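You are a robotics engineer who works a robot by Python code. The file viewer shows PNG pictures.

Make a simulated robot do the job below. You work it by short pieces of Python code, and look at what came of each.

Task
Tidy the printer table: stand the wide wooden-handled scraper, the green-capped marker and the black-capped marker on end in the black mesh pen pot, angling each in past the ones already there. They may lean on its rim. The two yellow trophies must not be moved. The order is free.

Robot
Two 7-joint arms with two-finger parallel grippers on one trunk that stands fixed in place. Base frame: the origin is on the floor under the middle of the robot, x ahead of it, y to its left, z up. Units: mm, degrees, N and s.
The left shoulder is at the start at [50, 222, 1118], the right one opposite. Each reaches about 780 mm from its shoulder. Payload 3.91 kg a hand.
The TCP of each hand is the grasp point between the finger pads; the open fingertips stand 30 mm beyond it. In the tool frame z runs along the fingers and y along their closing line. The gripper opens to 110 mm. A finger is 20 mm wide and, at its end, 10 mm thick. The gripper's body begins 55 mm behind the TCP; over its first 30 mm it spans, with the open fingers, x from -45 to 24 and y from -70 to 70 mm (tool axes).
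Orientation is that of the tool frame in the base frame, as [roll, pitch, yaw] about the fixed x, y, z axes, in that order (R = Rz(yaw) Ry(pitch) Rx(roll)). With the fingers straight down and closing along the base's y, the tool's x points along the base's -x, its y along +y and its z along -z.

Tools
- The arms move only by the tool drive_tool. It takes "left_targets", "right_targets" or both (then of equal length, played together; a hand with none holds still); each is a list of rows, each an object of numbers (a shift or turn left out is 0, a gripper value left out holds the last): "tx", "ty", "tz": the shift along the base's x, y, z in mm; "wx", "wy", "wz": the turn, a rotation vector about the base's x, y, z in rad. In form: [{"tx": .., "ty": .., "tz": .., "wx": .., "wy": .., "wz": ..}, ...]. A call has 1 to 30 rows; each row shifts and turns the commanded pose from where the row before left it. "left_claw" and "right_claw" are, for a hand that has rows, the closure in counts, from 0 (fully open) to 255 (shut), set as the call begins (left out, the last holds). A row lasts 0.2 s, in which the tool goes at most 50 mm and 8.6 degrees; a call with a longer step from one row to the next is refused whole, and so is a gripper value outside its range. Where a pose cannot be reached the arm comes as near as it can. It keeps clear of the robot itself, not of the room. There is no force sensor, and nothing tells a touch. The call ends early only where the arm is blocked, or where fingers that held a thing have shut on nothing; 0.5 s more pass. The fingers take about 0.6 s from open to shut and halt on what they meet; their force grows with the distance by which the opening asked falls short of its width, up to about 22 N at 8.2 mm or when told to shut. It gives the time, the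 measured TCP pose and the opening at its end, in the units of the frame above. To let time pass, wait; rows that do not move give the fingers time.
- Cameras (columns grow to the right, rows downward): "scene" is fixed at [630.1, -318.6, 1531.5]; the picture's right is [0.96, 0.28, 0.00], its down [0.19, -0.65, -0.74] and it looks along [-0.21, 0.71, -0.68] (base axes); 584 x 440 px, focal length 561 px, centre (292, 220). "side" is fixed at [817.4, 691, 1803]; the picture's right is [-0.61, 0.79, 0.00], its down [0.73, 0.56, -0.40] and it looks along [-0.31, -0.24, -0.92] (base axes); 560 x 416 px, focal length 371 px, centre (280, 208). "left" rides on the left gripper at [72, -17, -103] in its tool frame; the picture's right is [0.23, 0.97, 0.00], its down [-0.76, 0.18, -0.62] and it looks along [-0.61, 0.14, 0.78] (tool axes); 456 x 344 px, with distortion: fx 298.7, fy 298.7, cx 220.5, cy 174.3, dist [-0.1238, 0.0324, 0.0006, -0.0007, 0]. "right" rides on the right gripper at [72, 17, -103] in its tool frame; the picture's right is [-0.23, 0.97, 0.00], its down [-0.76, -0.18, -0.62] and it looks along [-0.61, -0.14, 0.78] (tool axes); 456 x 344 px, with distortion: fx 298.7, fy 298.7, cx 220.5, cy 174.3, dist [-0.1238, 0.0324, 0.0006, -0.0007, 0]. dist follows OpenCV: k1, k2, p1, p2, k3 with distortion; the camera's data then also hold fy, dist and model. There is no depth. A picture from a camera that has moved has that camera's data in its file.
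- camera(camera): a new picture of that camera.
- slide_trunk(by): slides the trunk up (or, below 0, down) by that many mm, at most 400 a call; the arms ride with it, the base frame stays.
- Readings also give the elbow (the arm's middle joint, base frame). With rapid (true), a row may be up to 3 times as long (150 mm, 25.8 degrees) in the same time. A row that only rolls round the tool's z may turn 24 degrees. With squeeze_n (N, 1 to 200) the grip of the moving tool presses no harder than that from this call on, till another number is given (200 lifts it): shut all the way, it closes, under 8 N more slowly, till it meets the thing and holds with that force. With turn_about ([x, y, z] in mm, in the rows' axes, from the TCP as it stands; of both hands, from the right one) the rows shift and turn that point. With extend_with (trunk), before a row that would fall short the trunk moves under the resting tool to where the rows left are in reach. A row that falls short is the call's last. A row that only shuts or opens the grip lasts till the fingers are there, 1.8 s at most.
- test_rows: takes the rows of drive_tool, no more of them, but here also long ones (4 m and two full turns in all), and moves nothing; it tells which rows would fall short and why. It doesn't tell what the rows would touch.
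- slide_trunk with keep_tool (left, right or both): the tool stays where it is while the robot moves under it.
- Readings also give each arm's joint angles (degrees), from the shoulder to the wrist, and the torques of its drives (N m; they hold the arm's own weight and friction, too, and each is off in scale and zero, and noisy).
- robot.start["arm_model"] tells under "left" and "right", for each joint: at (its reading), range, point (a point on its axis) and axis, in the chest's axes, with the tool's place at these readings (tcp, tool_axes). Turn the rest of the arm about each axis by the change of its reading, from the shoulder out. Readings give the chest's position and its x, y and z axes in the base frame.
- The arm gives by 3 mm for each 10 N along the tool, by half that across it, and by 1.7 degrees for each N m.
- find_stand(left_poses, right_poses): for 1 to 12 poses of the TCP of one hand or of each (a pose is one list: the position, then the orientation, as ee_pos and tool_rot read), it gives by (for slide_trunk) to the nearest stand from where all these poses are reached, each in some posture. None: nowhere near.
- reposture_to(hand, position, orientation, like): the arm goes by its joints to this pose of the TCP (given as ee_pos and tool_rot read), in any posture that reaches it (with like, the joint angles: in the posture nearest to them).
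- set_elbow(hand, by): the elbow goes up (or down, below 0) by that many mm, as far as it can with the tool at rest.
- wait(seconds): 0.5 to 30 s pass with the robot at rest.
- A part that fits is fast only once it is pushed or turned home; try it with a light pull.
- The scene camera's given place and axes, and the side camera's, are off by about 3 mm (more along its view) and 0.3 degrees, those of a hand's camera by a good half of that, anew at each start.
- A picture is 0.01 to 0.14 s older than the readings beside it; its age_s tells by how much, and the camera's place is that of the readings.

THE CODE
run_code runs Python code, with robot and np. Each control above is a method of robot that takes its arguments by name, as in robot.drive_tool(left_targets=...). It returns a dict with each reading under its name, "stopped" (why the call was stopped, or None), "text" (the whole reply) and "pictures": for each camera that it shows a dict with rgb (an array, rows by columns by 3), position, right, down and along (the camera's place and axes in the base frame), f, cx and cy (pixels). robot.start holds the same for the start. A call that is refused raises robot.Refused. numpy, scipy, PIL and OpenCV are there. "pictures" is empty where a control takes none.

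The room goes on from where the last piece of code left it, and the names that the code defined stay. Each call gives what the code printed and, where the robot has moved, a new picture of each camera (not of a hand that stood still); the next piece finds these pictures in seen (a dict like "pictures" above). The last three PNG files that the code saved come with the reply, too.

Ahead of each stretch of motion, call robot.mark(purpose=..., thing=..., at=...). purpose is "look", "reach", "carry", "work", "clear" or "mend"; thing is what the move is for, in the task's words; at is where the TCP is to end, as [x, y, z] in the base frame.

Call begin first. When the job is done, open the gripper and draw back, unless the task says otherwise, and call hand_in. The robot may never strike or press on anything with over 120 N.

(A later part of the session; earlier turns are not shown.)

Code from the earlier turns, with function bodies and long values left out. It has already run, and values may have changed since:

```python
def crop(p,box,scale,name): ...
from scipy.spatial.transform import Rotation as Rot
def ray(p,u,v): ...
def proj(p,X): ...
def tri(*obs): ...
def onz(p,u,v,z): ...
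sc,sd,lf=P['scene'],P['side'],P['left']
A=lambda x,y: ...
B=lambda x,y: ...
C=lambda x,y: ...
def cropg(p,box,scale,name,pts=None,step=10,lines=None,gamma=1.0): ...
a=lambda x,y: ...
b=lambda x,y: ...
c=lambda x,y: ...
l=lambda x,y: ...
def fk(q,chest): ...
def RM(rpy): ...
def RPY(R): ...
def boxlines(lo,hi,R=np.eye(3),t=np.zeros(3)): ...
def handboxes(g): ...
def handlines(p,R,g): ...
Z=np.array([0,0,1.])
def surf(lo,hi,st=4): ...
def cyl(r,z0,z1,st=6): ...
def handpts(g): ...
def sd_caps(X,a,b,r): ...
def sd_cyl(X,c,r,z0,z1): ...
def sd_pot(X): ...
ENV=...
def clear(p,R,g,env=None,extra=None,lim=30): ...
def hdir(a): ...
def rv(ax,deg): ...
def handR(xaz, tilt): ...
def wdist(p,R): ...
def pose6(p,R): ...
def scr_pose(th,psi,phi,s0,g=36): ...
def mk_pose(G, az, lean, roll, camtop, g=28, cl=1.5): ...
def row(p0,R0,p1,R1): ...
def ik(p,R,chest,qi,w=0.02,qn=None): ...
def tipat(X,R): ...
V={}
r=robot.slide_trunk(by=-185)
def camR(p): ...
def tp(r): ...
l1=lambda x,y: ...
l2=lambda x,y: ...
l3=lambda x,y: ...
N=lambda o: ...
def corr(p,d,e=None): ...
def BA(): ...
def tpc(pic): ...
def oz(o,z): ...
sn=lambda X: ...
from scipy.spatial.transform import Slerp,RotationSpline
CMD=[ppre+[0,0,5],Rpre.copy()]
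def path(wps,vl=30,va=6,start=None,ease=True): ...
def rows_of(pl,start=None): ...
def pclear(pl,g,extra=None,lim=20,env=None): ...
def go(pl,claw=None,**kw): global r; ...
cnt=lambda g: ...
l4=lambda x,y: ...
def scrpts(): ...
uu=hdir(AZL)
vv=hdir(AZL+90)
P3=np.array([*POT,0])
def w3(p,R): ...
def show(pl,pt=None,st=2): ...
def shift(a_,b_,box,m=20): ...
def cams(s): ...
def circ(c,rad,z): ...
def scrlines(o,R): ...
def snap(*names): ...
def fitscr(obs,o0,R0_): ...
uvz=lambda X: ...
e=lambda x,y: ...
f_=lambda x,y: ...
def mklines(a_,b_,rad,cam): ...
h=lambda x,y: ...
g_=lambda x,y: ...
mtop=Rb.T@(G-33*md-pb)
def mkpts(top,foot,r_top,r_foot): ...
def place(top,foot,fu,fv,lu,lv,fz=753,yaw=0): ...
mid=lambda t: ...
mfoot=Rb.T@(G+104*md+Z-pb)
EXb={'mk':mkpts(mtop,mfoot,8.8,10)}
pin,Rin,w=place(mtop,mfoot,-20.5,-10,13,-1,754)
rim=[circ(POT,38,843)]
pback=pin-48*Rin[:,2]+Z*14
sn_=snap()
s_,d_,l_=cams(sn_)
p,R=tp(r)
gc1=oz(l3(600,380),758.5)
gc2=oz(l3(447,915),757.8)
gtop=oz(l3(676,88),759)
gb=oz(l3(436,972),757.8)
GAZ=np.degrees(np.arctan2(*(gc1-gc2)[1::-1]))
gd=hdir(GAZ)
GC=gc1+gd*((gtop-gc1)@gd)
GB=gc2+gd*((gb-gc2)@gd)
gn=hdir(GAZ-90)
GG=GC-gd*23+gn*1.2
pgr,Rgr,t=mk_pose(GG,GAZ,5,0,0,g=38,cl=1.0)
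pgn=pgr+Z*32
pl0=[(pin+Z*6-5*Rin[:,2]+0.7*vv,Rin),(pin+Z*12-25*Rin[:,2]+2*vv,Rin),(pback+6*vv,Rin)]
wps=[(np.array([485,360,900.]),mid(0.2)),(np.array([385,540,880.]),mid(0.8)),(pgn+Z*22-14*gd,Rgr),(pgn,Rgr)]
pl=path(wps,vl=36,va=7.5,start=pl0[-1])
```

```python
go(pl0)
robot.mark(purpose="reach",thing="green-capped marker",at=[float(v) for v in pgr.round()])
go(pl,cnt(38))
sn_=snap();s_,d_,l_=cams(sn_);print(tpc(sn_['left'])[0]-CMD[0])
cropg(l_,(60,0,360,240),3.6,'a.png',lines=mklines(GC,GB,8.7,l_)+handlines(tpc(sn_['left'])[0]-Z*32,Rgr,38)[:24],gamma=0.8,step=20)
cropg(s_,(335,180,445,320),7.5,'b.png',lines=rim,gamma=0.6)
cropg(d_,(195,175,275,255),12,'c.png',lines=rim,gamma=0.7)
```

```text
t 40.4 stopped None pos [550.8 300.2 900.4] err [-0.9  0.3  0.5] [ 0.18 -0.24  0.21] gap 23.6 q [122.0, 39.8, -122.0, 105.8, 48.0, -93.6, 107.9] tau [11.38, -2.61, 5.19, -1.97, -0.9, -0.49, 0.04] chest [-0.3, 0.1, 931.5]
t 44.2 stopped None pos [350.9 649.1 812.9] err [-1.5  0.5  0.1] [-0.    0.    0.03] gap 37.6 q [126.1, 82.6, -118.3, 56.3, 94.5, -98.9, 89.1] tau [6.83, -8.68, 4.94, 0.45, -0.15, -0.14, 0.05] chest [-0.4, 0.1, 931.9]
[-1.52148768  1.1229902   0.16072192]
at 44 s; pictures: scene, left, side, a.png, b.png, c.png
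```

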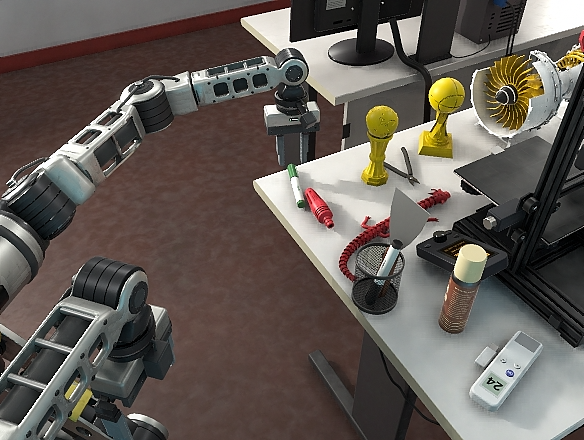

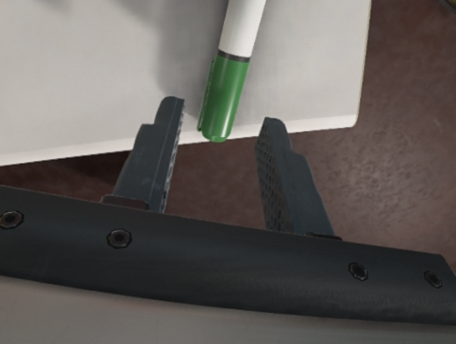

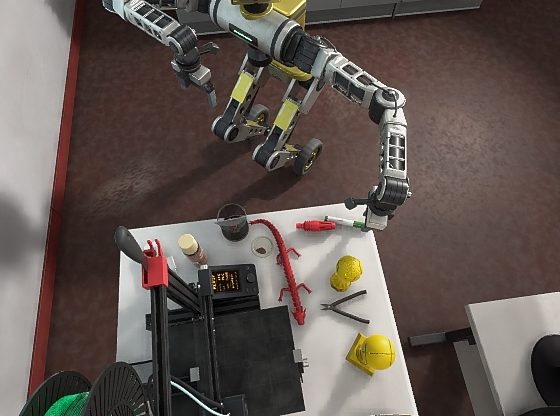

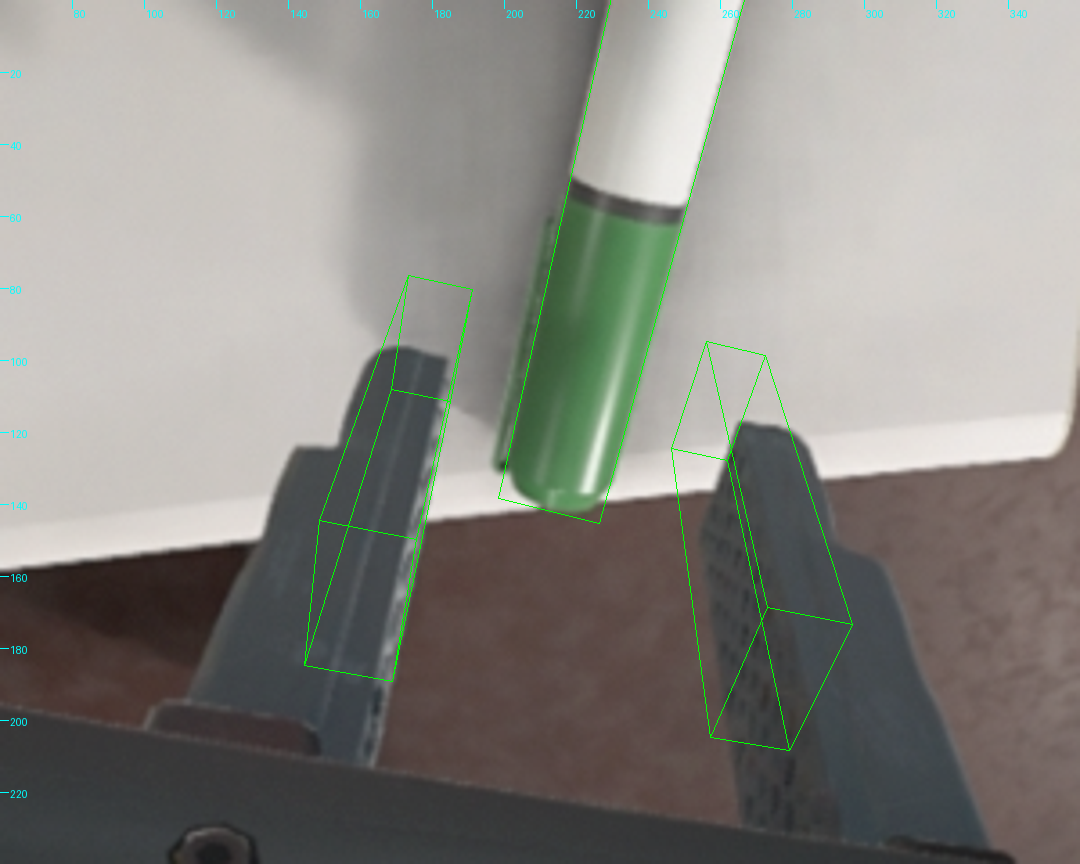

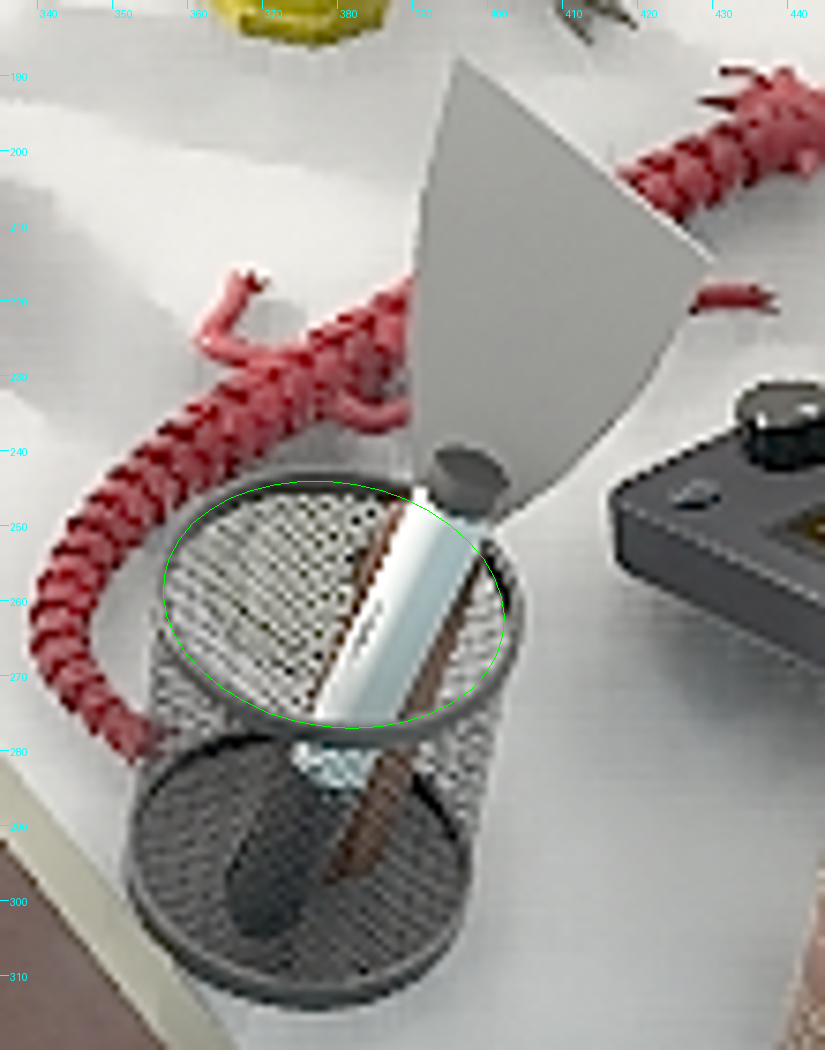

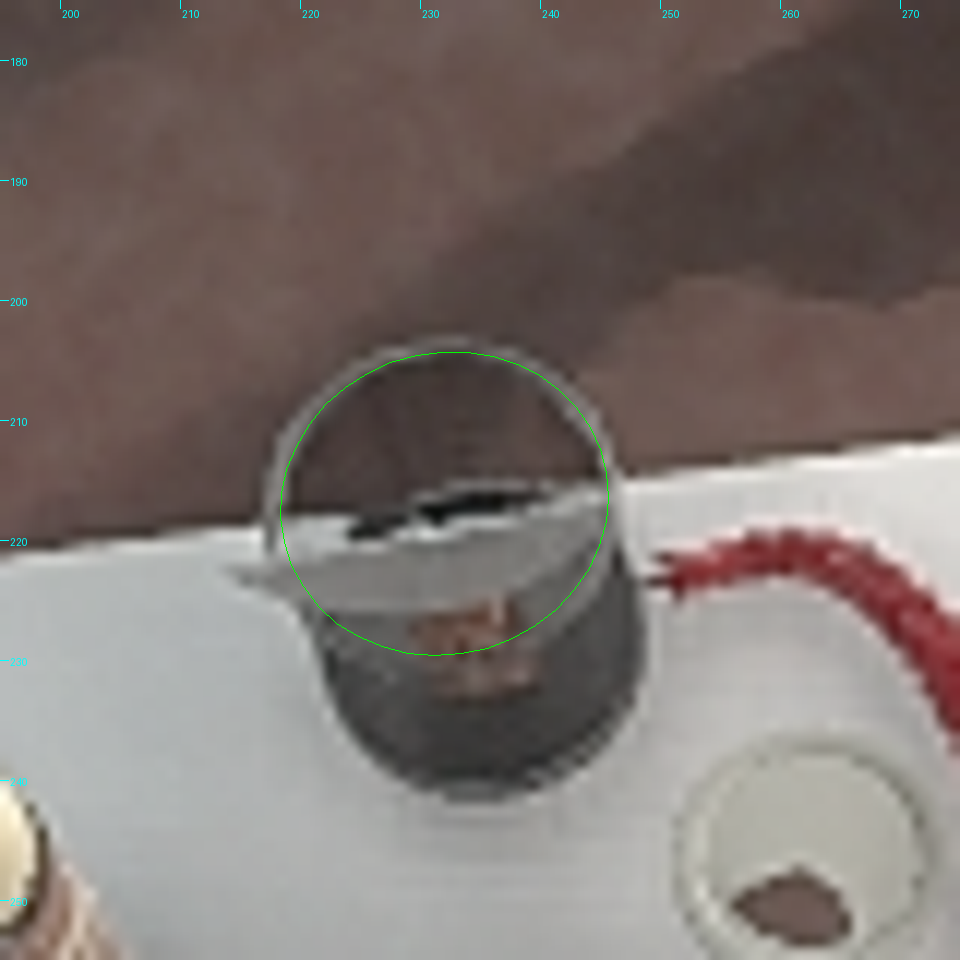

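```python
V[14]=dict(seen);V[14]['r']=r
pgc=pgr+[1.2,-0.3,0.3]
go(path([(pgc,Rgr)],vl=12),cnt(31))
im=robot.camera(camera='scene')['pictures']['scene'];sh=shift(sc,im,(292,190,308,212),12);print(sh)
assert abs(sh[0])<=1 and abs(sh[1])<=1
go([tuple(CMD)],255,squeeze_n=7.5)
sn_=snap();s_,d_,l_=cams(sn_);print(tpc(sn_['left'])[0]-pgr)
cropg(l_,(60,0,360,240),3.6,'a.png',lines=mklines(GC,GB,8.7,l_),gamma=0.8,step=20)
```

```text
t 45.2 stopped None pos [353.7 648.7 780.3] err [ 0.1  0.4 -0.8] [-0.04  0.09  0.02] gap 31.0 q [121.4, 83.3, -119.3, 57.2, 96.9, -93.7, 89.2] tau [6.57, -8.09, 5.28, 0.25, -0.02, -0.03, -0.05] chest [-0.4, 0.1, 931.9]
(0, 0, 0.97)
t 46.4 stopped None pos [353.7 648.6 780.4] err [ 0.1  0.3 -0.7] [-0.04  0.09  0.02] gap 19.5 q [121.4, 83.3, -119.2, 57.2, 96.9, -93.7, 89.1] tau [6.44, -7.9, 5.11, 0.0, -0.06, -0.06, 0.02] chest [-0.4, 0.1, 931.9]
[ 0.9641566   0.88664906 -0.75974174]
at 46 s; pictures: scene, left, side, a.png
```

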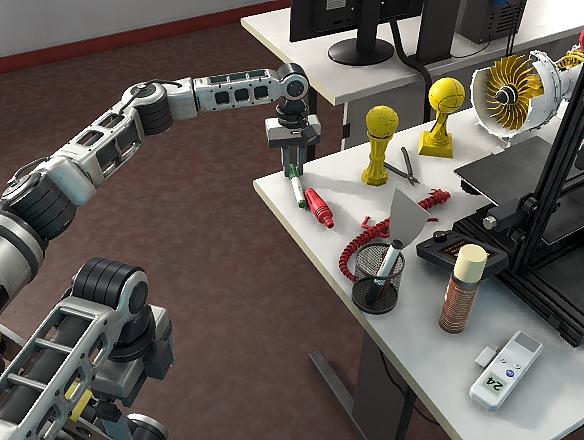

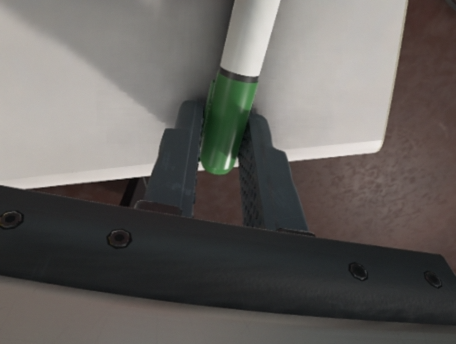

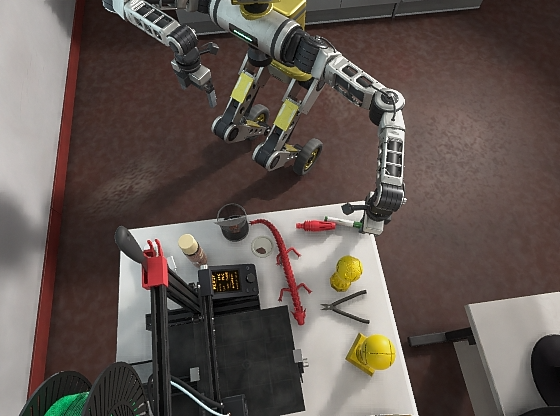

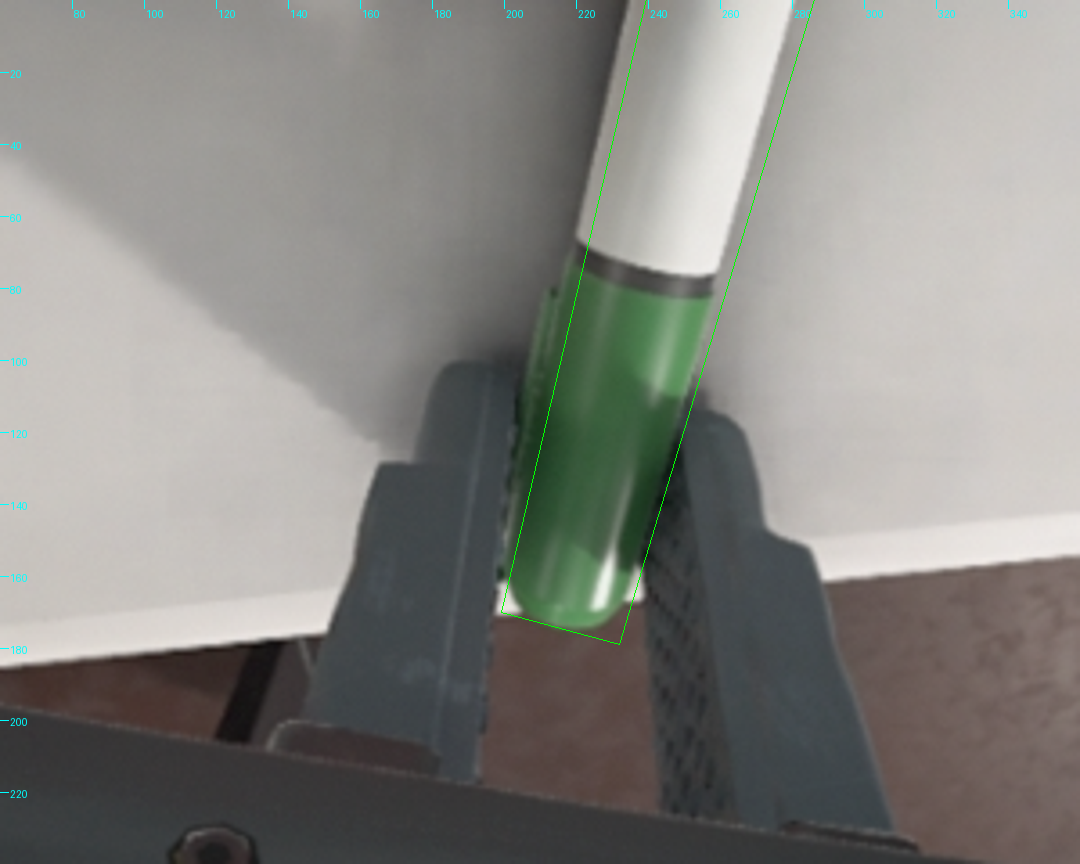

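```python
V[15]=dict(seen);V[15]['r']=r
s13,d13,l13=cams(V[13]);s14,d14,_=cams(V[14])
ktop,err=tri((s14,335+470/7.5,180+470/7.5),(l13,110+391/4,728/4));print(uvz(ktop),err)
kmid,err=tri((s13,335+330/7.5,180+765/7.5),(l13,110+538/4,55/4));print(uvz(kmid),err,np.linalg.norm(ktop-kmid))
kfoot=ktop+(kmid-ktop)/np.linalg.norm(ktop-kmid)*137;print(uvz(kfoot),uvz(onz(s14,335+258/7.5,180+915/7.5,756)))
POT=np.array([591.6,348.3])-1.1*vv[:2]
kf=P3-21*uu-10*vv+756*Z
ENV['black']=lambda X:sd_caps(X,kf,ktop,9.5)
pcur=(tpc(V[15]['left'])[0]+tp(r)[0])/2
m=lambda x,y:(l_,60+x/3.6,y/3.6)
q1=onz(*m(709,0),758);q2=onz(*m(646,258),758.3);q3=onz(*m(570,590),758.5)
gb2=onz(s_,301.4,204.4,757.8)
print([(round((q-GC)@gd,1),round((q-GC)@gn,1)) for q in(q1,q2,q3)])
gtop_t=Rgr.T@(GC+0.7*gn-pcur);gfoot_t=Rgr.T@(GB+3.0*gn-pcur);print(gtop_t,gfoot_t)
EXg={'mk':mkpts(gtop_t,gfoot_t,10,8.8)}
for a_ in((-17,14,9,0),(-17,14,10,1),(-16,15,10,1),(-16,15,12,2),(-16,15,8,1)):
    p,R,w=place(gtop_t,gfoot_t,*a_,756.5);print(a_,clear(p,R,27,extra=EXg,lim=20))
cropg(s_,(275,150,345,235),11,'a.png',lines=mklines(GC+0.7*gn,GB+3*gn,8.7,s_))
```

```text
[ 21.8 -12.  885.1] [0.4, 0.4]
[ -4.  -12.4 801.6] [0.3, 0.3] 87.41973461410187
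[-18.7 -12.6 754.2] [-18.4 -11.7 756. ]
[(np.float64(-81.5), np.float64(2.1)), (np.float64(-53.0), np.float64(1.6)), (np.float64(-6.5), np.float64(0.1))]
[-22.98166622   1.71215255  19.77107905] [114.15461144  -0.58784745  32.47162259]
(-17, 14, 9, 0) {'fing-pot': 14.5, 'fing-scraper': 16.7, 'fing-black': -3.3, 'mk-table': 6.1, 'mk-pot': 6.1, 'mk-scraper': 7.5, 'mk-black': 6.0}
(-17, 14, 10, 1) {'fing-pot': 13.6, 'fing-scraper': 14.9, 'fing-black': -4.4, 'mk-table': 6.0, 'mk-pot': 6.1, 'mk-scraper': 7.5, 'mk-black': 6.2}
(-16, 15, 10, 1) {'fing-pot': 13.6, 'fing-scraper': 13.8, 'fing-black': -4.5, 'mk-table': 6.0, 'mk-pot': 6.2, 'mk-scraper': 6.5, 'mk-black': 7.3}
(-16, 15, 12, 2) {'fing-pot': 12.4, 'fing-scraper': 10.1, 'fing-black': -4.0, 'mk-table': 5.7, 'mk-pot': 6.2, 'mk-scraper': 6.6, 'mk-black': 7.4}
(-16, 15, 8, 1) {'fing-pot': 14.5, 'fing-scraper': 17.4, 'fing-black': -1.6, 'mk-table': 6.3, 'mk-pot': 6.1, 'mk-scraper': 6.5, 'mk-black': 7.3}
at 46 s; pictures: a.png
```

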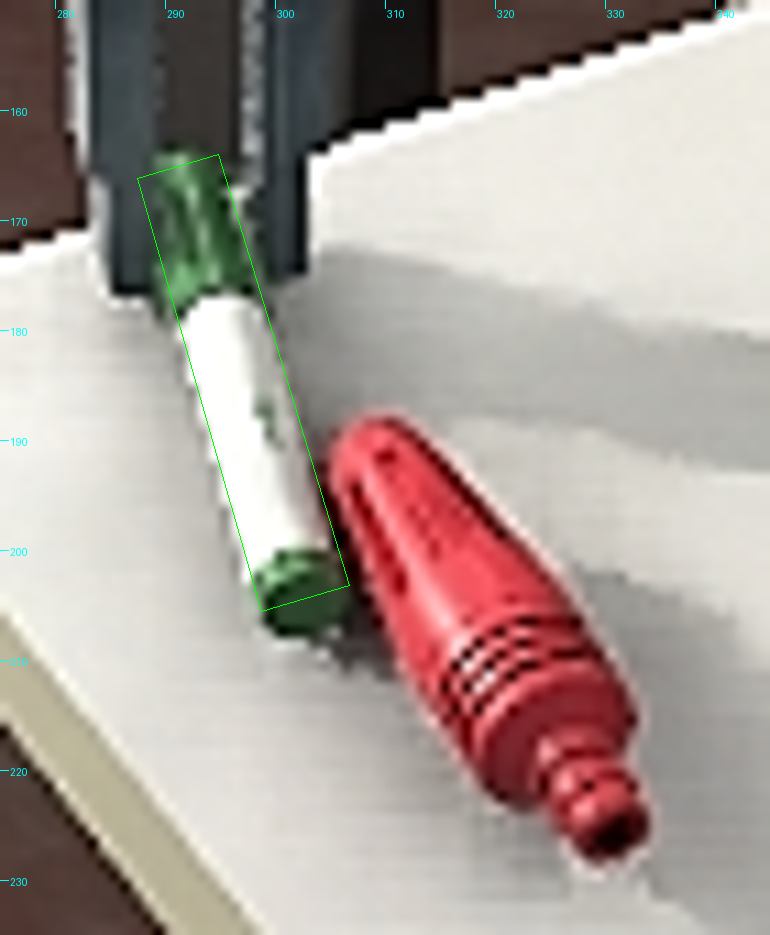

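```python
kf=P3-19*uu-12*vv+756*Z
gtop_t=Rgr.T@(GC+0.7*gn-pcur);gfoot_t=Rgr.T@(GB+2.6*gn-pcur);EXg={'mk':mkpts(gtop_t,gfoot_t,10,8.8)}
E3={k:ENV[k] for k in('pot','scraper','black')}
def cl2(p,R,g):
    out={}
    for pn,X in(('f',handpts(g)['fing']),('m',EXg['mk'])):
        for en,f in E3.items(): out[pn+'-'+en]=round(float(f(X@R.T+p).min()),1)
    return out
res=[]
for fu,fv in((-17,14),(-19,12),(-15,15)):
  for lu in (5,7,9):
    for lv in (2,3.5,5):
      for yaw in (0,-15,-30,-45):
        p,R,w=place(gtop_t,gfoot_t,fu,fv,lu,lv,756.5,yaw);c_=cl2(p,R,27);res.append((min(c_.values()),fu,fv,lu,lv,yaw,c_))
for x in sorted([x for x in res if x[0]>=5.3],key=lambda x:(-x[3],-x[5],-x[0]))[:30]: print(x)
```

```text
(5.8, -19, 12, 9, 3.5, -15, {'f-pot': 12.2, 'f-scraper': 22.2, 'f-black': 6.1, 'm-pot': 5.8, 'm-scraper': 9.6, 'm-black': 5.8})
(5.8, -19, 12, 9, 5, -15, {'f-pot': 11.8, 'f-scraper': 22.3, 'f-black': 7.1, 'm-pot': 5.8, 'm-scraper': 9.6, 'm-black': 5.9})
(5.4, -19, 12, 9, 2, -15, {'f-pot': 12.9, 'f-scraper': 20.7, 'f-black': 5.4, 'm-pot': 5.8, 'm-scraper': 9.6, 'm-black': 5.8})
(6.2, -17, 14, 9, 2, -30, {'f-pot': 12.3, 'f-scraper': 15.8, 'f-black': 9.7, 'm-pot': 6.2, 'm-scraper': 7.6, 'm-black': 7.8})
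(6.2, -17, 14, 9, 3.5, -30, {'f-pot': 11.7, 'f-scraper': 17.4, 'f-black': 11.0, 'm-pot': 6.2, 'm-scraper': 7.6, 'm-black': 7.8})
(5.8, -19, 12, 9, 2, -30, {'f-pot': 12.8, 'f-scraper': 16.6, 'f-black': 10.4, 'm-pot': 5.8, 'm-scraper': 9.8, 'm-black': 5.8})
(5.8, -19, 12, 9, 3.5, -30, {'f-pot': 11.8, 'f-scraper': 18.2, 'f-black': 11.7, 'm-pot': 5.8, 'm-scraper': 9.8, 'm-black': 5.8})
(5.8, -19, 12, 9, 5, -30, {'f-pot': 11.1, 'f-scraper': 19.8, 'f-black': 13.1, 'm-pot': 5.8, 'm-scraper': 9.8, 'm-black': 5.8})
(5.6, -15, 15, 9, 2, -30, {'f-pot': 12.2, 'f-scraper': 14.5, 'f-black': 8.5, 'm-pot': 6.8, 'm-scraper': 5.6, 'm-black': 8.9})
(5.6, -15, 15, 9, 3.5, -30, {'f-pot': 11.9, 'f-scraper': 16.1, 'f-black': 9.9, 'm-pot': 6.3, 'm-scraper': 5.6, 'm-black': 9.0})
(6.1, -17, 14, 9, 2, -45, {'f-pot': 12.4, 'f-scraper': 10.5, 'f-black': 13.9, 'm-pot': 6.1, 'm-scraper': 7.5, 'm-black': 7.8})
(6.1, -17, 14, 9, 3.5, -45, {'f-pot': 11.5, 'f-scraper': 12.3, 'f-black': 15.6, 'm-pot': 6.1, 'm-scraper': 7.5, 'm-black': 7.8})
(5.7, -19, 12, 9, 2, -45, {'f-pot': 13.4, 'f-scraper': 11.8, 'f-black': 14.3, 'm-pot': 5.8, 'm-scraper': 9.7, 'm-black': 5.7})
(5.7, -19, 12, 9, 3.5, -45, {'f-pot': 12.1, 'f-scraper': 12.9, 'f-black': 15.8, 'm-pot': 5.8, 'm-scraper': 9.7, 'm-black': 5.7})
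(5.7, -19, 12, 9, 5, -45, {'f-pot': 11.1, 'f-scraper': 14.7, 'f-black': 17.5, 'm-pot': 5.8, 'm-scraper': 9.7, 'm-black': 5.7})
(5.6, -15, 15, 9, 2, -45, {'f-pot': 12.0, 'f-scraper': 9.3, 'f-black': 13.0, 'm-pot': 6.8, 'm-scraper': 5.6, 'm-black': 9.1})
(5.6, -15, 15, 9, 3.5, -45, {'f-pot': 11.4, 'f-scraper': 11.4, 'f-black': 14.9, 'm-pot': 6.3, 'm-scraper': 5.6, 'm-black': 9.1})
(5.3, -19, 12, 7, 5, 0, {'f-pot': 13.2, 'f-scraper': 21.9, 'f-black': 5.3, 'm-pot': 5.4, 'm-scraper': 9.7, 'm-black': 5.7})
(6.1, -17, 14, 7, 2, -15, {'f-pot': 13.7, 'f-scraper': 23.3, 'f-black': 7.6, 'm-pot': 6.1, 'm-scraper': 7.6, 'm-black': 8.0})
(6.1, -17, 14, 7, 3.5, -15, {'f-pot': 13.3, 'f-scraper': 24.1, 'f-black': 8.4, 'm-pot': 6.1, 'm-scraper': 7.6, 'm-black': 8.0})
(5.9, -15, 15, 7, 2, -15, {'f-pot': 13.8, 'f-scraper': 22.2, 'f-black': 6.0, 'm-pot': 6.9, 'm-scraper': 5.9, 'm-black': 9.0})
(5.8, -19, 12, 7, 2, -15, {'f-pot': 13.9, 'f-scraper': 23.5, 'f-black': 8.9, 'm-pot': 5.8, 'm-scraper': 9.6, 'm-black': 5.8})
(5.8, -15, 15, 7, 3.5, -15, {'f-pot': 13.3, 'f-scraper': 22.0, 'f-black': 7.1, 'm-pot': 5.8, 'm-scraper': 5.9, 'm-black': 9.0})
(5.7, -19, 12, 7, 3.5, -15, {'f-pot': 13.1, 'f-scraper': 25.2, 'f-black': 9.6, 'm-pot': 5.7, 'm-scraper': 9.6, 'm-black': 5.8})
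(5.4, -19, 12, 7, 5, -15, {'f-pot': 12.6, 'f-scraper': 25.9, 'f-black': 10.4, 'm-pot': 5.4, 'm-scraper': 9.6, 'm-black': 5.9})
(6.2, -17, 14, 7, 2, -30, {'f-pot': 13.5, 'f-scraper': 19.3, 'f-black': 12.9, 'm-pot': 6.2, 'm-scraper': 7.7, 'm-black': 7.8})
(6.2, -17, 14, 7, 3.5, -30, {'f-pot': 12.8, 'f-scraper': 21.0, 'f-black': 14.2, 'm-pot': 6.2, 'm-scraper': 7.6, 'm-black': 7.8})
(5.8, -19, 12, 7, 2, -30, {'f-pot': 14.2, 'f-scraper': 20.0, 'f-black': 13.6, 'm-pot': 5.8, 'm-scraper': 9.8, 'm-black': 5.8})
(5.8, -19, 12, 7, 3.5, -30, {'f-pot': 13.0, 'f-scraper': 21.6, 'f-black': 14.9, 'm-pot': 5.8, 'm-scraper': 9.8, 'm-black': 5.8})
(5.6, -15, 15, 7, 2, -30, {'f-pot': 13.3, 'f-scraper': 18.0, 'f-black': 11.7, 'm-pot': 6.8, 'm-scraper': 5.6, 'm-black': 8.9})
at 46 s; pictures: none, as the robot has not moved
```

```python
pin,Rin,w=place(gtop_t,gfoot_t,-17.5,14,9,0.7,756.5,-28);print(cl2(pin,Rin,27))
phi_=pin+Z*110+uu*5+vv*1
sl=Slerp([0,1],Rot.from_matrix([Rgr,Rin]))
wps=[(pgc+Z*30-5*gn,Rgr),(pgc+Z*100-55*gd,mid(0.14)),(np.array([490,440,962.]),mid(0.7)),(phi_,Rin)]
pl=path(wps,vl=32,va=7)
cc=pclear(pl,19,EXg,lim=30);print(len(pl),cc);show(pl,gfoot_t)
pl2=path([(pin+Z*10+0.5*uu,Rin)],vl=22,start=pl[-1])+[(pin+Z*4,Rin),(pin,Rin)];print(pclear(pl2,19,EXg))
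tx=robot.test_rows(left_targets=rows_of(pl+[(pin,Rin)]))['text'];print(tx)
assert min(v[0] for k,v in cc.items() if v[1]>0)>12 and tx.startswith('every')
robot.mark(purpose="carry",thing="green-capped marker",at=[float(v) for v in pin.round()])
go([tuple(CMD)]+pl[:2],255,squeeze_n=200)
im=robot.camera(camera='left')['pictures']['left']
s1=shift(V[15]['left'],im,(224,55,256,100));print(s1)
if max(abs(s1[0]),abs(s1[1]))<=2 and r['left_finger_gap']>16:
    go(pl[2:])
s_,d_,l_=cams(snap());p,R=tp(r)
rim=[circ(POT,38,843)]
cropg(s_,(310,130,450,320),5.5,'a.png',lines=mklines(p+R@gtop_t,p+R@gfoot_t,9,s_)+rim,gamma=0.7)
cropg(d_,(195,170,275,250),12,'b.png',lines=mklines(p+R@gtop_t,p+R@gfoot_t,9,d_)+rim,gamma=0.7)
```

```text
{'f-pot': 13.1, 'f-scraper': 15.5, 'f-black': 8.4, 'm-pot': 5.8, 'm-scraper': 8.1, 'm-black': 7.7}
20 {'fing-table': (17.0, 0), 'mk-table': (15.7, 0), 'mk-nozzle': (3.9, 0), 'mk-pot': (17.0, 17), 'mk-black': (20.0, 19), 'mk-scraper': (28.2, 19)}
0 [350. 648. 797.] [401. 543. 774.] 531 [ 124.   84. -118.   58.   95.  -97.   90.] 0.0
2 [360. 626. 853.] [402. 519. 822.] 508 [ 131.   85. -113.   68.   87. -103.   92.] 0.0
4 [384. 589. 889.] [414. 483. 845.] 475 [ 134.   84. -111.   80.   82. -103.   94.] 0.0
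6 [405. 556. 911.] [423. 455. 852.] 443 [ 135.   84. -110.   90.   77. -100.   94.] 0.0
8 [427. 524. 929.] [436. 432. 855.] 413 [ 135.   82. -110.   98.   72.  -96.   93.] 0.0
10 [450. 492. 943.] [452. 412. 856.] 388 [ 135.   80. -111.  105.   67.  -91.   92.] 0.0
12 [475. 460. 955.] [473. 395. 856.] 369 [ 134.   77. -111.  110.   60.  -86.   90.] 0.0
14 [500. 428. 966.] [497. 380. 857.] 356 [ 132.   74. -113.  113.   52.  -79.   89.] 0.0
16 [527. 396. 976.] [528. 367. 861.] 352 [ 130.   71. -114.  114.   44.  -72.   87.] 0.0
18 [556. 364. 983.] [563. 353. 865.] 356 [ 128.   67. -115.  113.   35.  -65.   85.] 0.0
19 [564. 356. 985.] [572. 350. 866.] 358 [ 127.   66. -116.  113.   32.  -62.   84.] 0.0
{'mk-pot': (5.8, 6), 'mk-black': (7.7, 6), 'mk-scraper': (8.1, 7), 'fing-black': (8.4, 7), 'fing-scraper': (15.6, 7), 'mk-table': (6.1, 7), 'fing-pot': (14.7, 7)}
every row is in reach
t 47.5 stopped None pos [351.7 641.6 826.9] err [ 1.1 -0.7  1.6] [-0.12 -0.04  0.04] gap 19.4 q [126.8, 84.4, -114.2, 61.2, 90.7, -100.8, 90.2] tau [5.89, -9.64, 4.84, 0.49, 0.01, -0.03, -0.04] chest [-0.4, 0.3, 931.9]
(0, 0, 0.99)
t 51.5 stopped None pos [563.4 354.5 983.8] err [-0.5 -1.6 -0.9] [ 0.12 -0.24  0.02] gap 19.4 q [127.1, 65.7, -116.2, 112.9, 31.8, -62.5, 85.0] tau [9.28, -4.28, 6.12, -1.38, -1.02, 0.11, -0.06] chest [-0.4, 0.1, 932.3]
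at 51 s; pictures: scene, left, side, a.png, b.png
```

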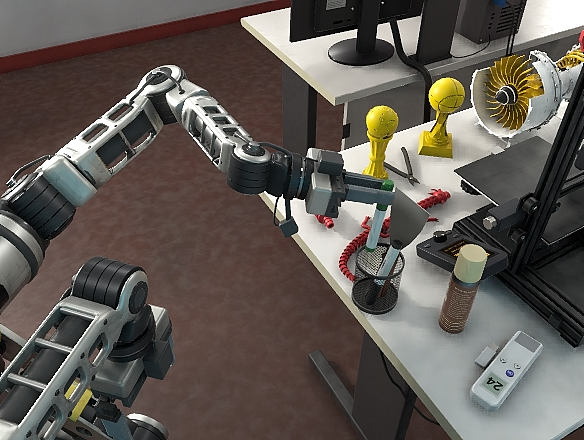

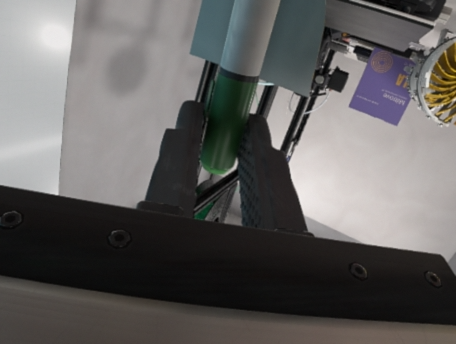

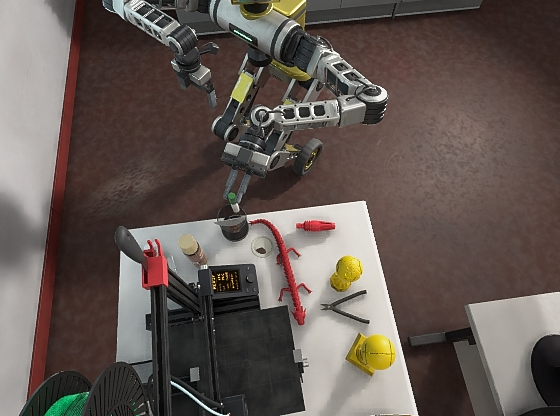

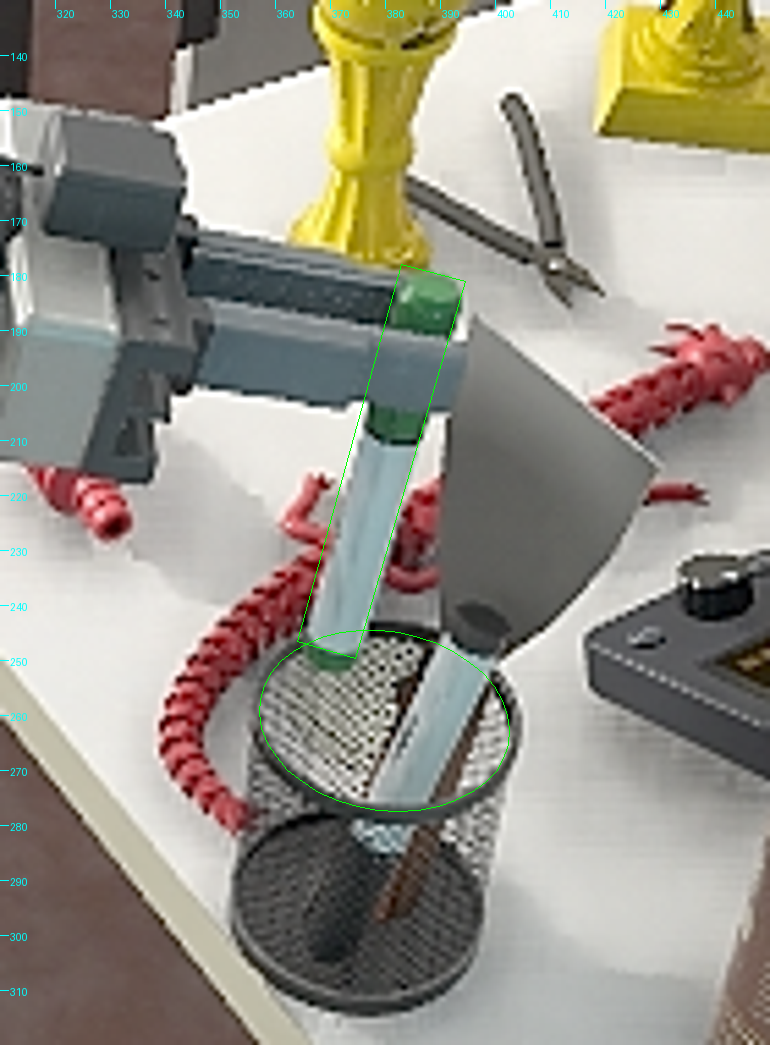

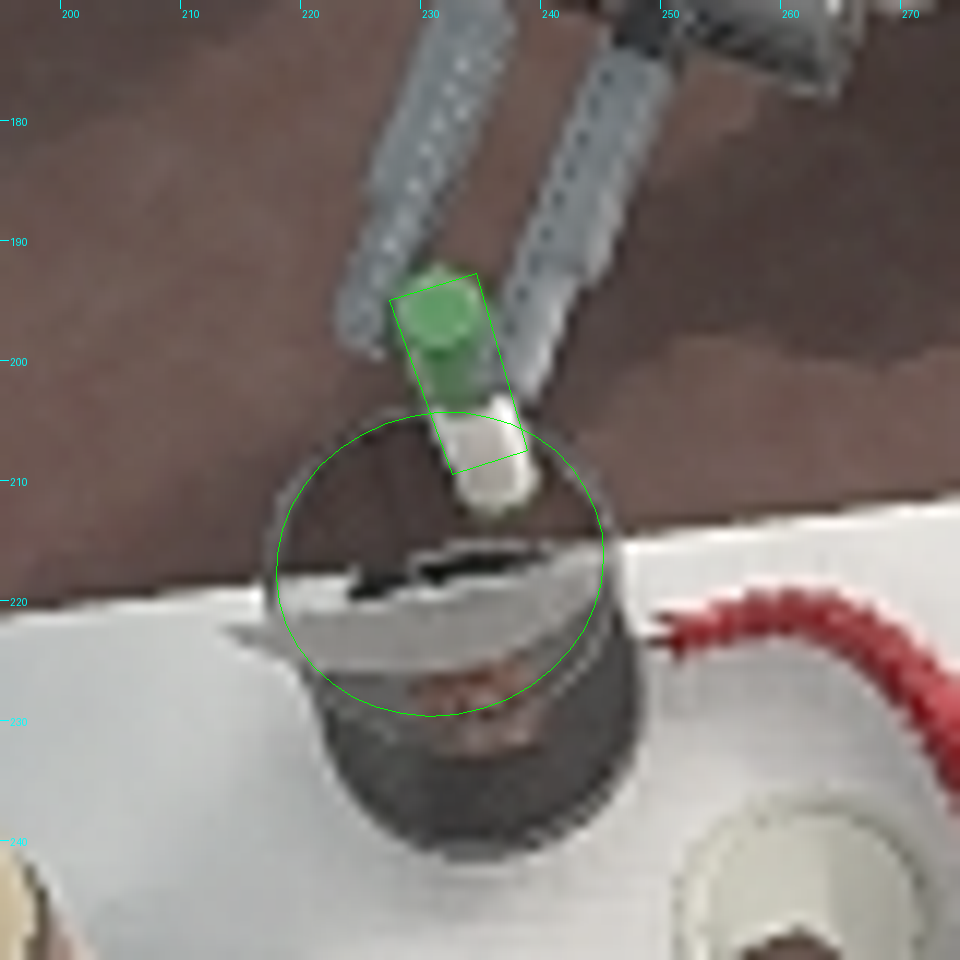

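```python
go([(p+0.7*Z,R) for p,R in pl2])
sn_=snap();s_,d_,l_=cams(sn_);p,R=tp(r);print(tpc(sn_['left'])[0]-CMD[0],uvz(p+R@gfoot_t))
cropg(s_,(335,180,445,320),7.5,'a.png',lines=mklines(p+R@gtop_t,p+R@gfoot_t,9,s_)+rim,gamma=0.6)
cropg(l_,(60,0,380,220),3.5,'c.png',lines=rim,gamma=0.7,step=20)
```

```text
t 53.4 stopped None pos [561.1 351.8 875.1] err [ 0.  -0.  -0.3] [ 0.04 -0.17  0.13] gap 19.4 q [114.9, 66.2, -122.8, 116.2, 12.2, -62.2, 102.2] tau [9.04, -3.66, 6.3, -0.59, -1.0, -0.28, 0.05] chest [-0.0, -0.3, 933.0]
[ 0.75883434  1.91352875 -0.56625486] [-17.2  13.8 756.9]
at 53 s; pictures: scene, left, side, a.png, c.png
```

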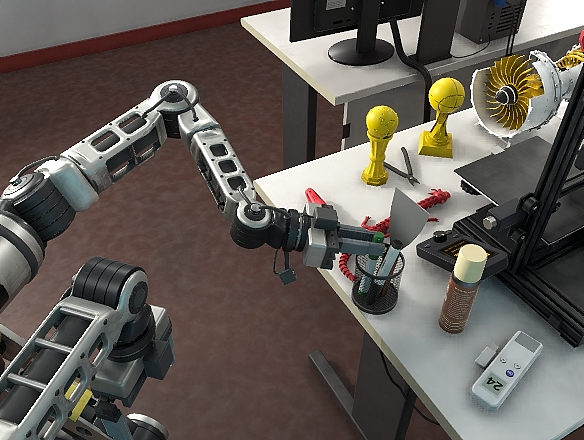

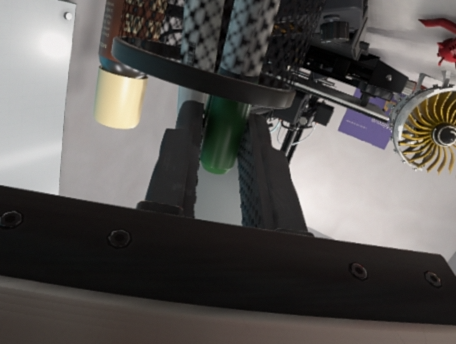

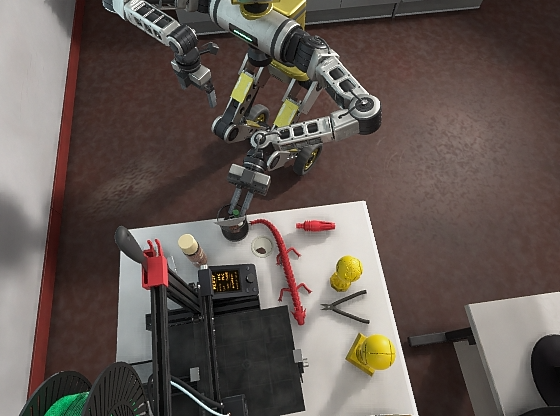

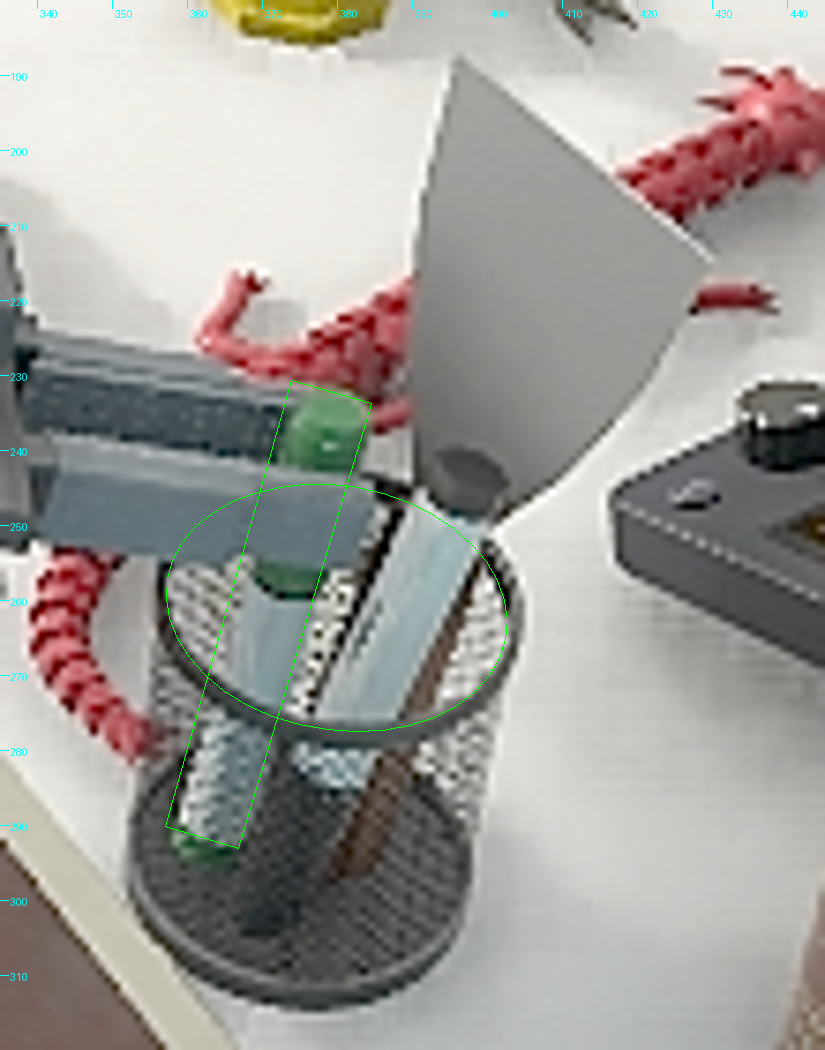

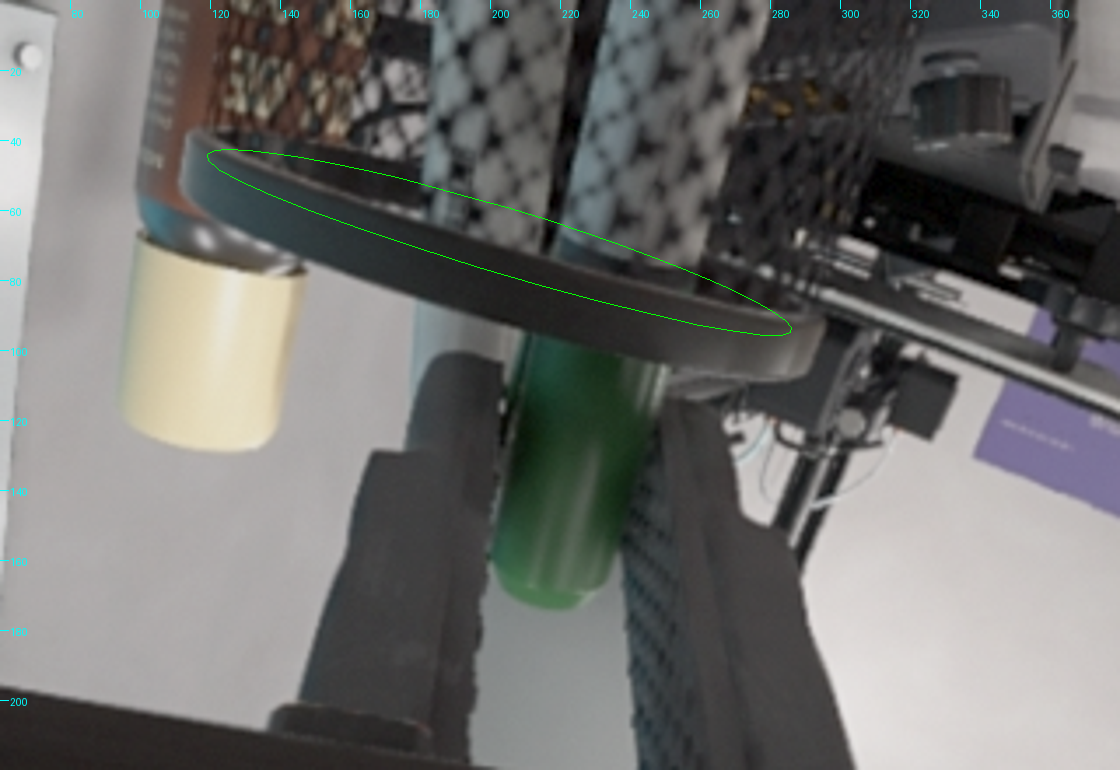

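```python
V[16]=dict(seen);V[16]['r']=r
pend=CMD[0]-95*Rin[:,2]+Z*35+15*Rin[:,1]
robot.mark(purpose="clear",thing="green-capped marker",at=[float(v) for v in pend.round()])
go([tuple(CMD)],cnt(31))
sn_=snap();s_,d_,l_=cams(sn_)
cropg(s_,(335,180,445,320),7.5,'a.png',gamma=0.6)
cropg(l_,(60,0,380,220),3.5,'c.png',gamma=0.7,step=20)
pA=CMD[0]-38*Rin[:,2]+Z*6+3*Rin[:,1]
plA=path([(pA,Rin)],vl=20);plB=path([(pend,Rin)],vl=25,start=plA[-1])
print(pclear(plA,31),pclear(plB,110,lim=40),robot.test_rows(left_targets=rows_of(plA+plB))['text'])
```

```text
t 54.0 stopped None pos [561.  351.8 875. ] err [-0.1 -0.  -0.4] [ 0.04 -0.17  0.13] gap 31.1 q [114.8, 66.2, -122.8, 116.3, 12.2, -62.2, 102.3] tau [9.74, -3.48, 6.37, -0.59, -0.92, -0.26, 0.0] chest [-0.0, -0.3, 933.0]
{'fing-pot': (16.8, 0), 'fing-black': (18.5, 0)} {} every row is in reach
at 54 s; pictures: scene, left, side, a.png, c.png
```

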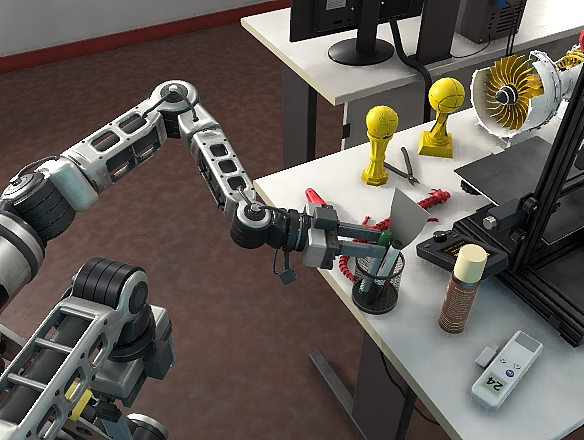

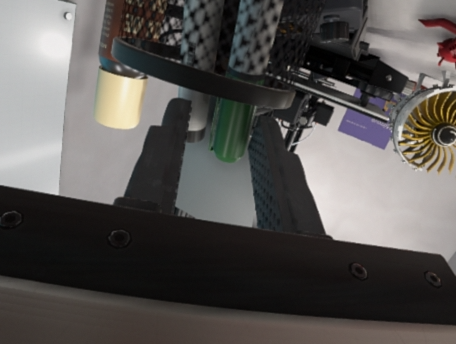

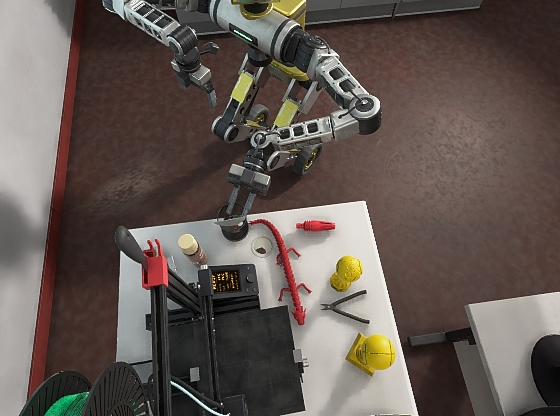

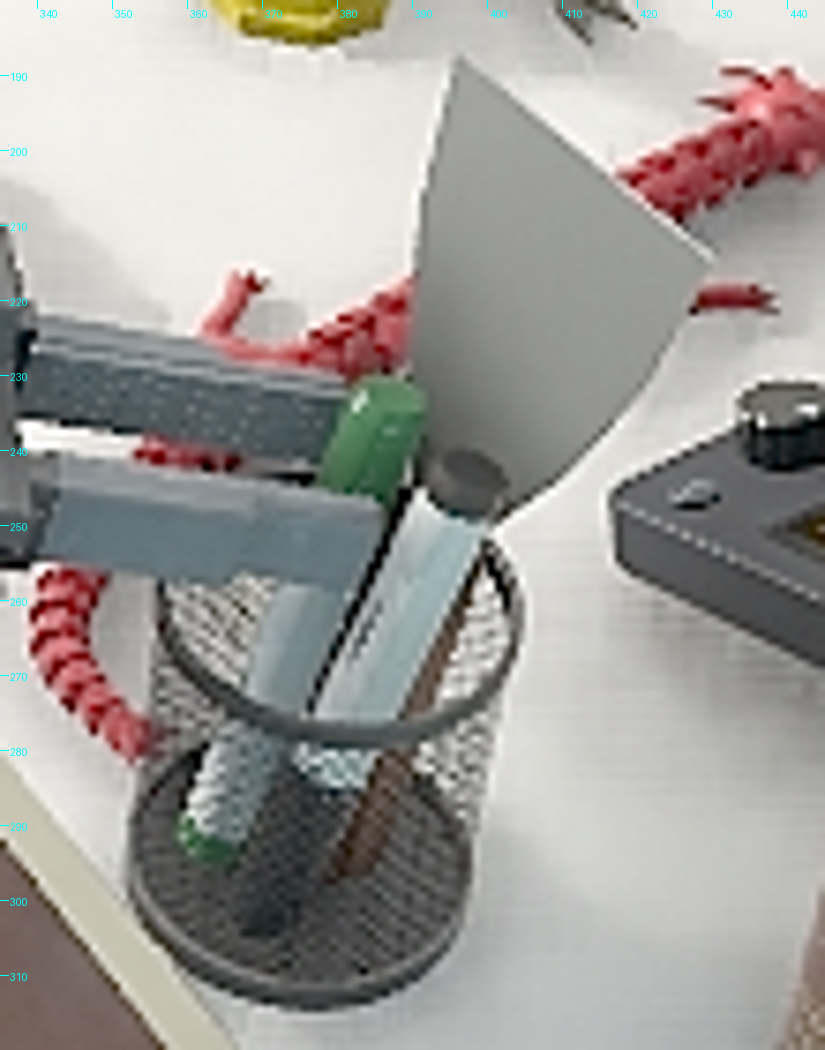

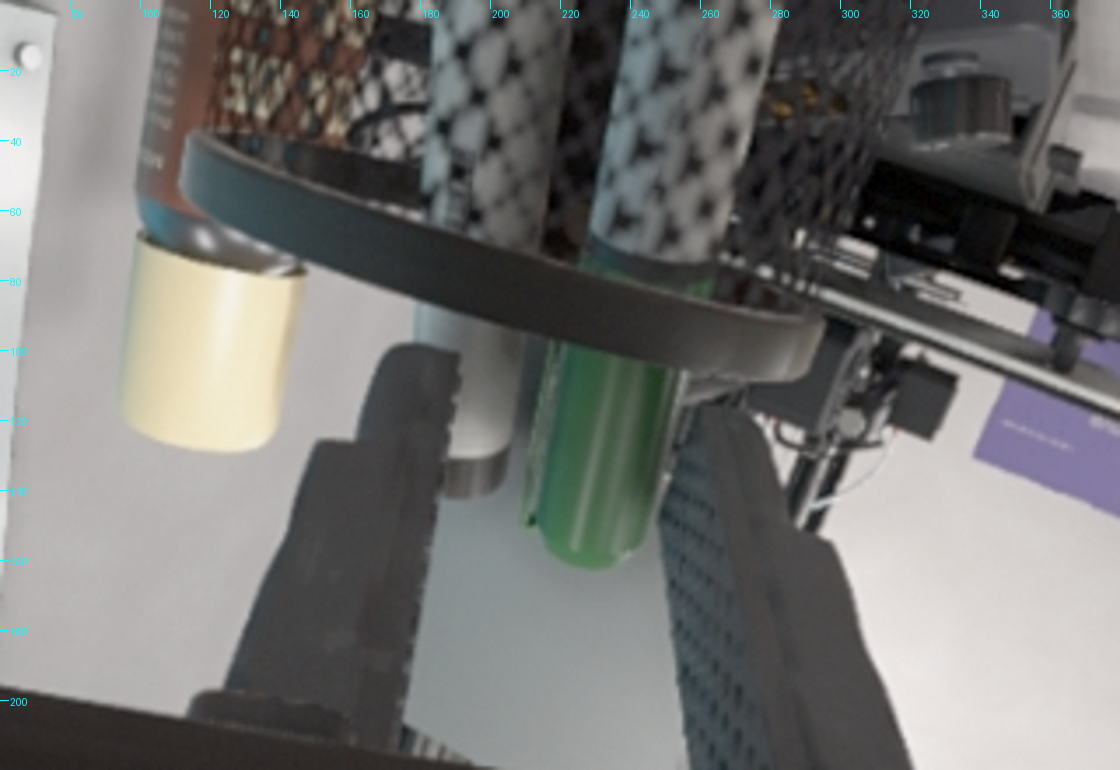

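```python
go(plA)
go(plB,0)
F1=snap()
cropg(F1['scene'],(335,180,445,320),7.5,'a.png',gamma=0.6)
```

```text
t 55.0 stopped None pos [525.7 342.3 889.3] err [ 0.9 -1.4 -0.5] [ 0.1  -0.25 -0.07] gap 31.1 q [117.3, 71.0, -121.3, 125.1, 14.1, -67.3, 98.7] tau [8.87, -4.38, 6.42, -0.57, -0.95, -0.29, 0.05] chest [-0.0, -0.3, 933.0]
t 56.3 stopped None pos [467.8 338.8 931.7] err [-0.2  0.1  1. ] [ 0.12 -0.24  0.22] gap 110.0 q [123.7, 79.6, -116.1, 137.1, 22.5, -74.1, 89.6] tau [7.26, -4.19, 5.85, -0.63, -1.0, 0.05, -0.03] chest [-0.0, -0.3, 933.0]
at 56 s; pictures: scene, left, side, a.png
```

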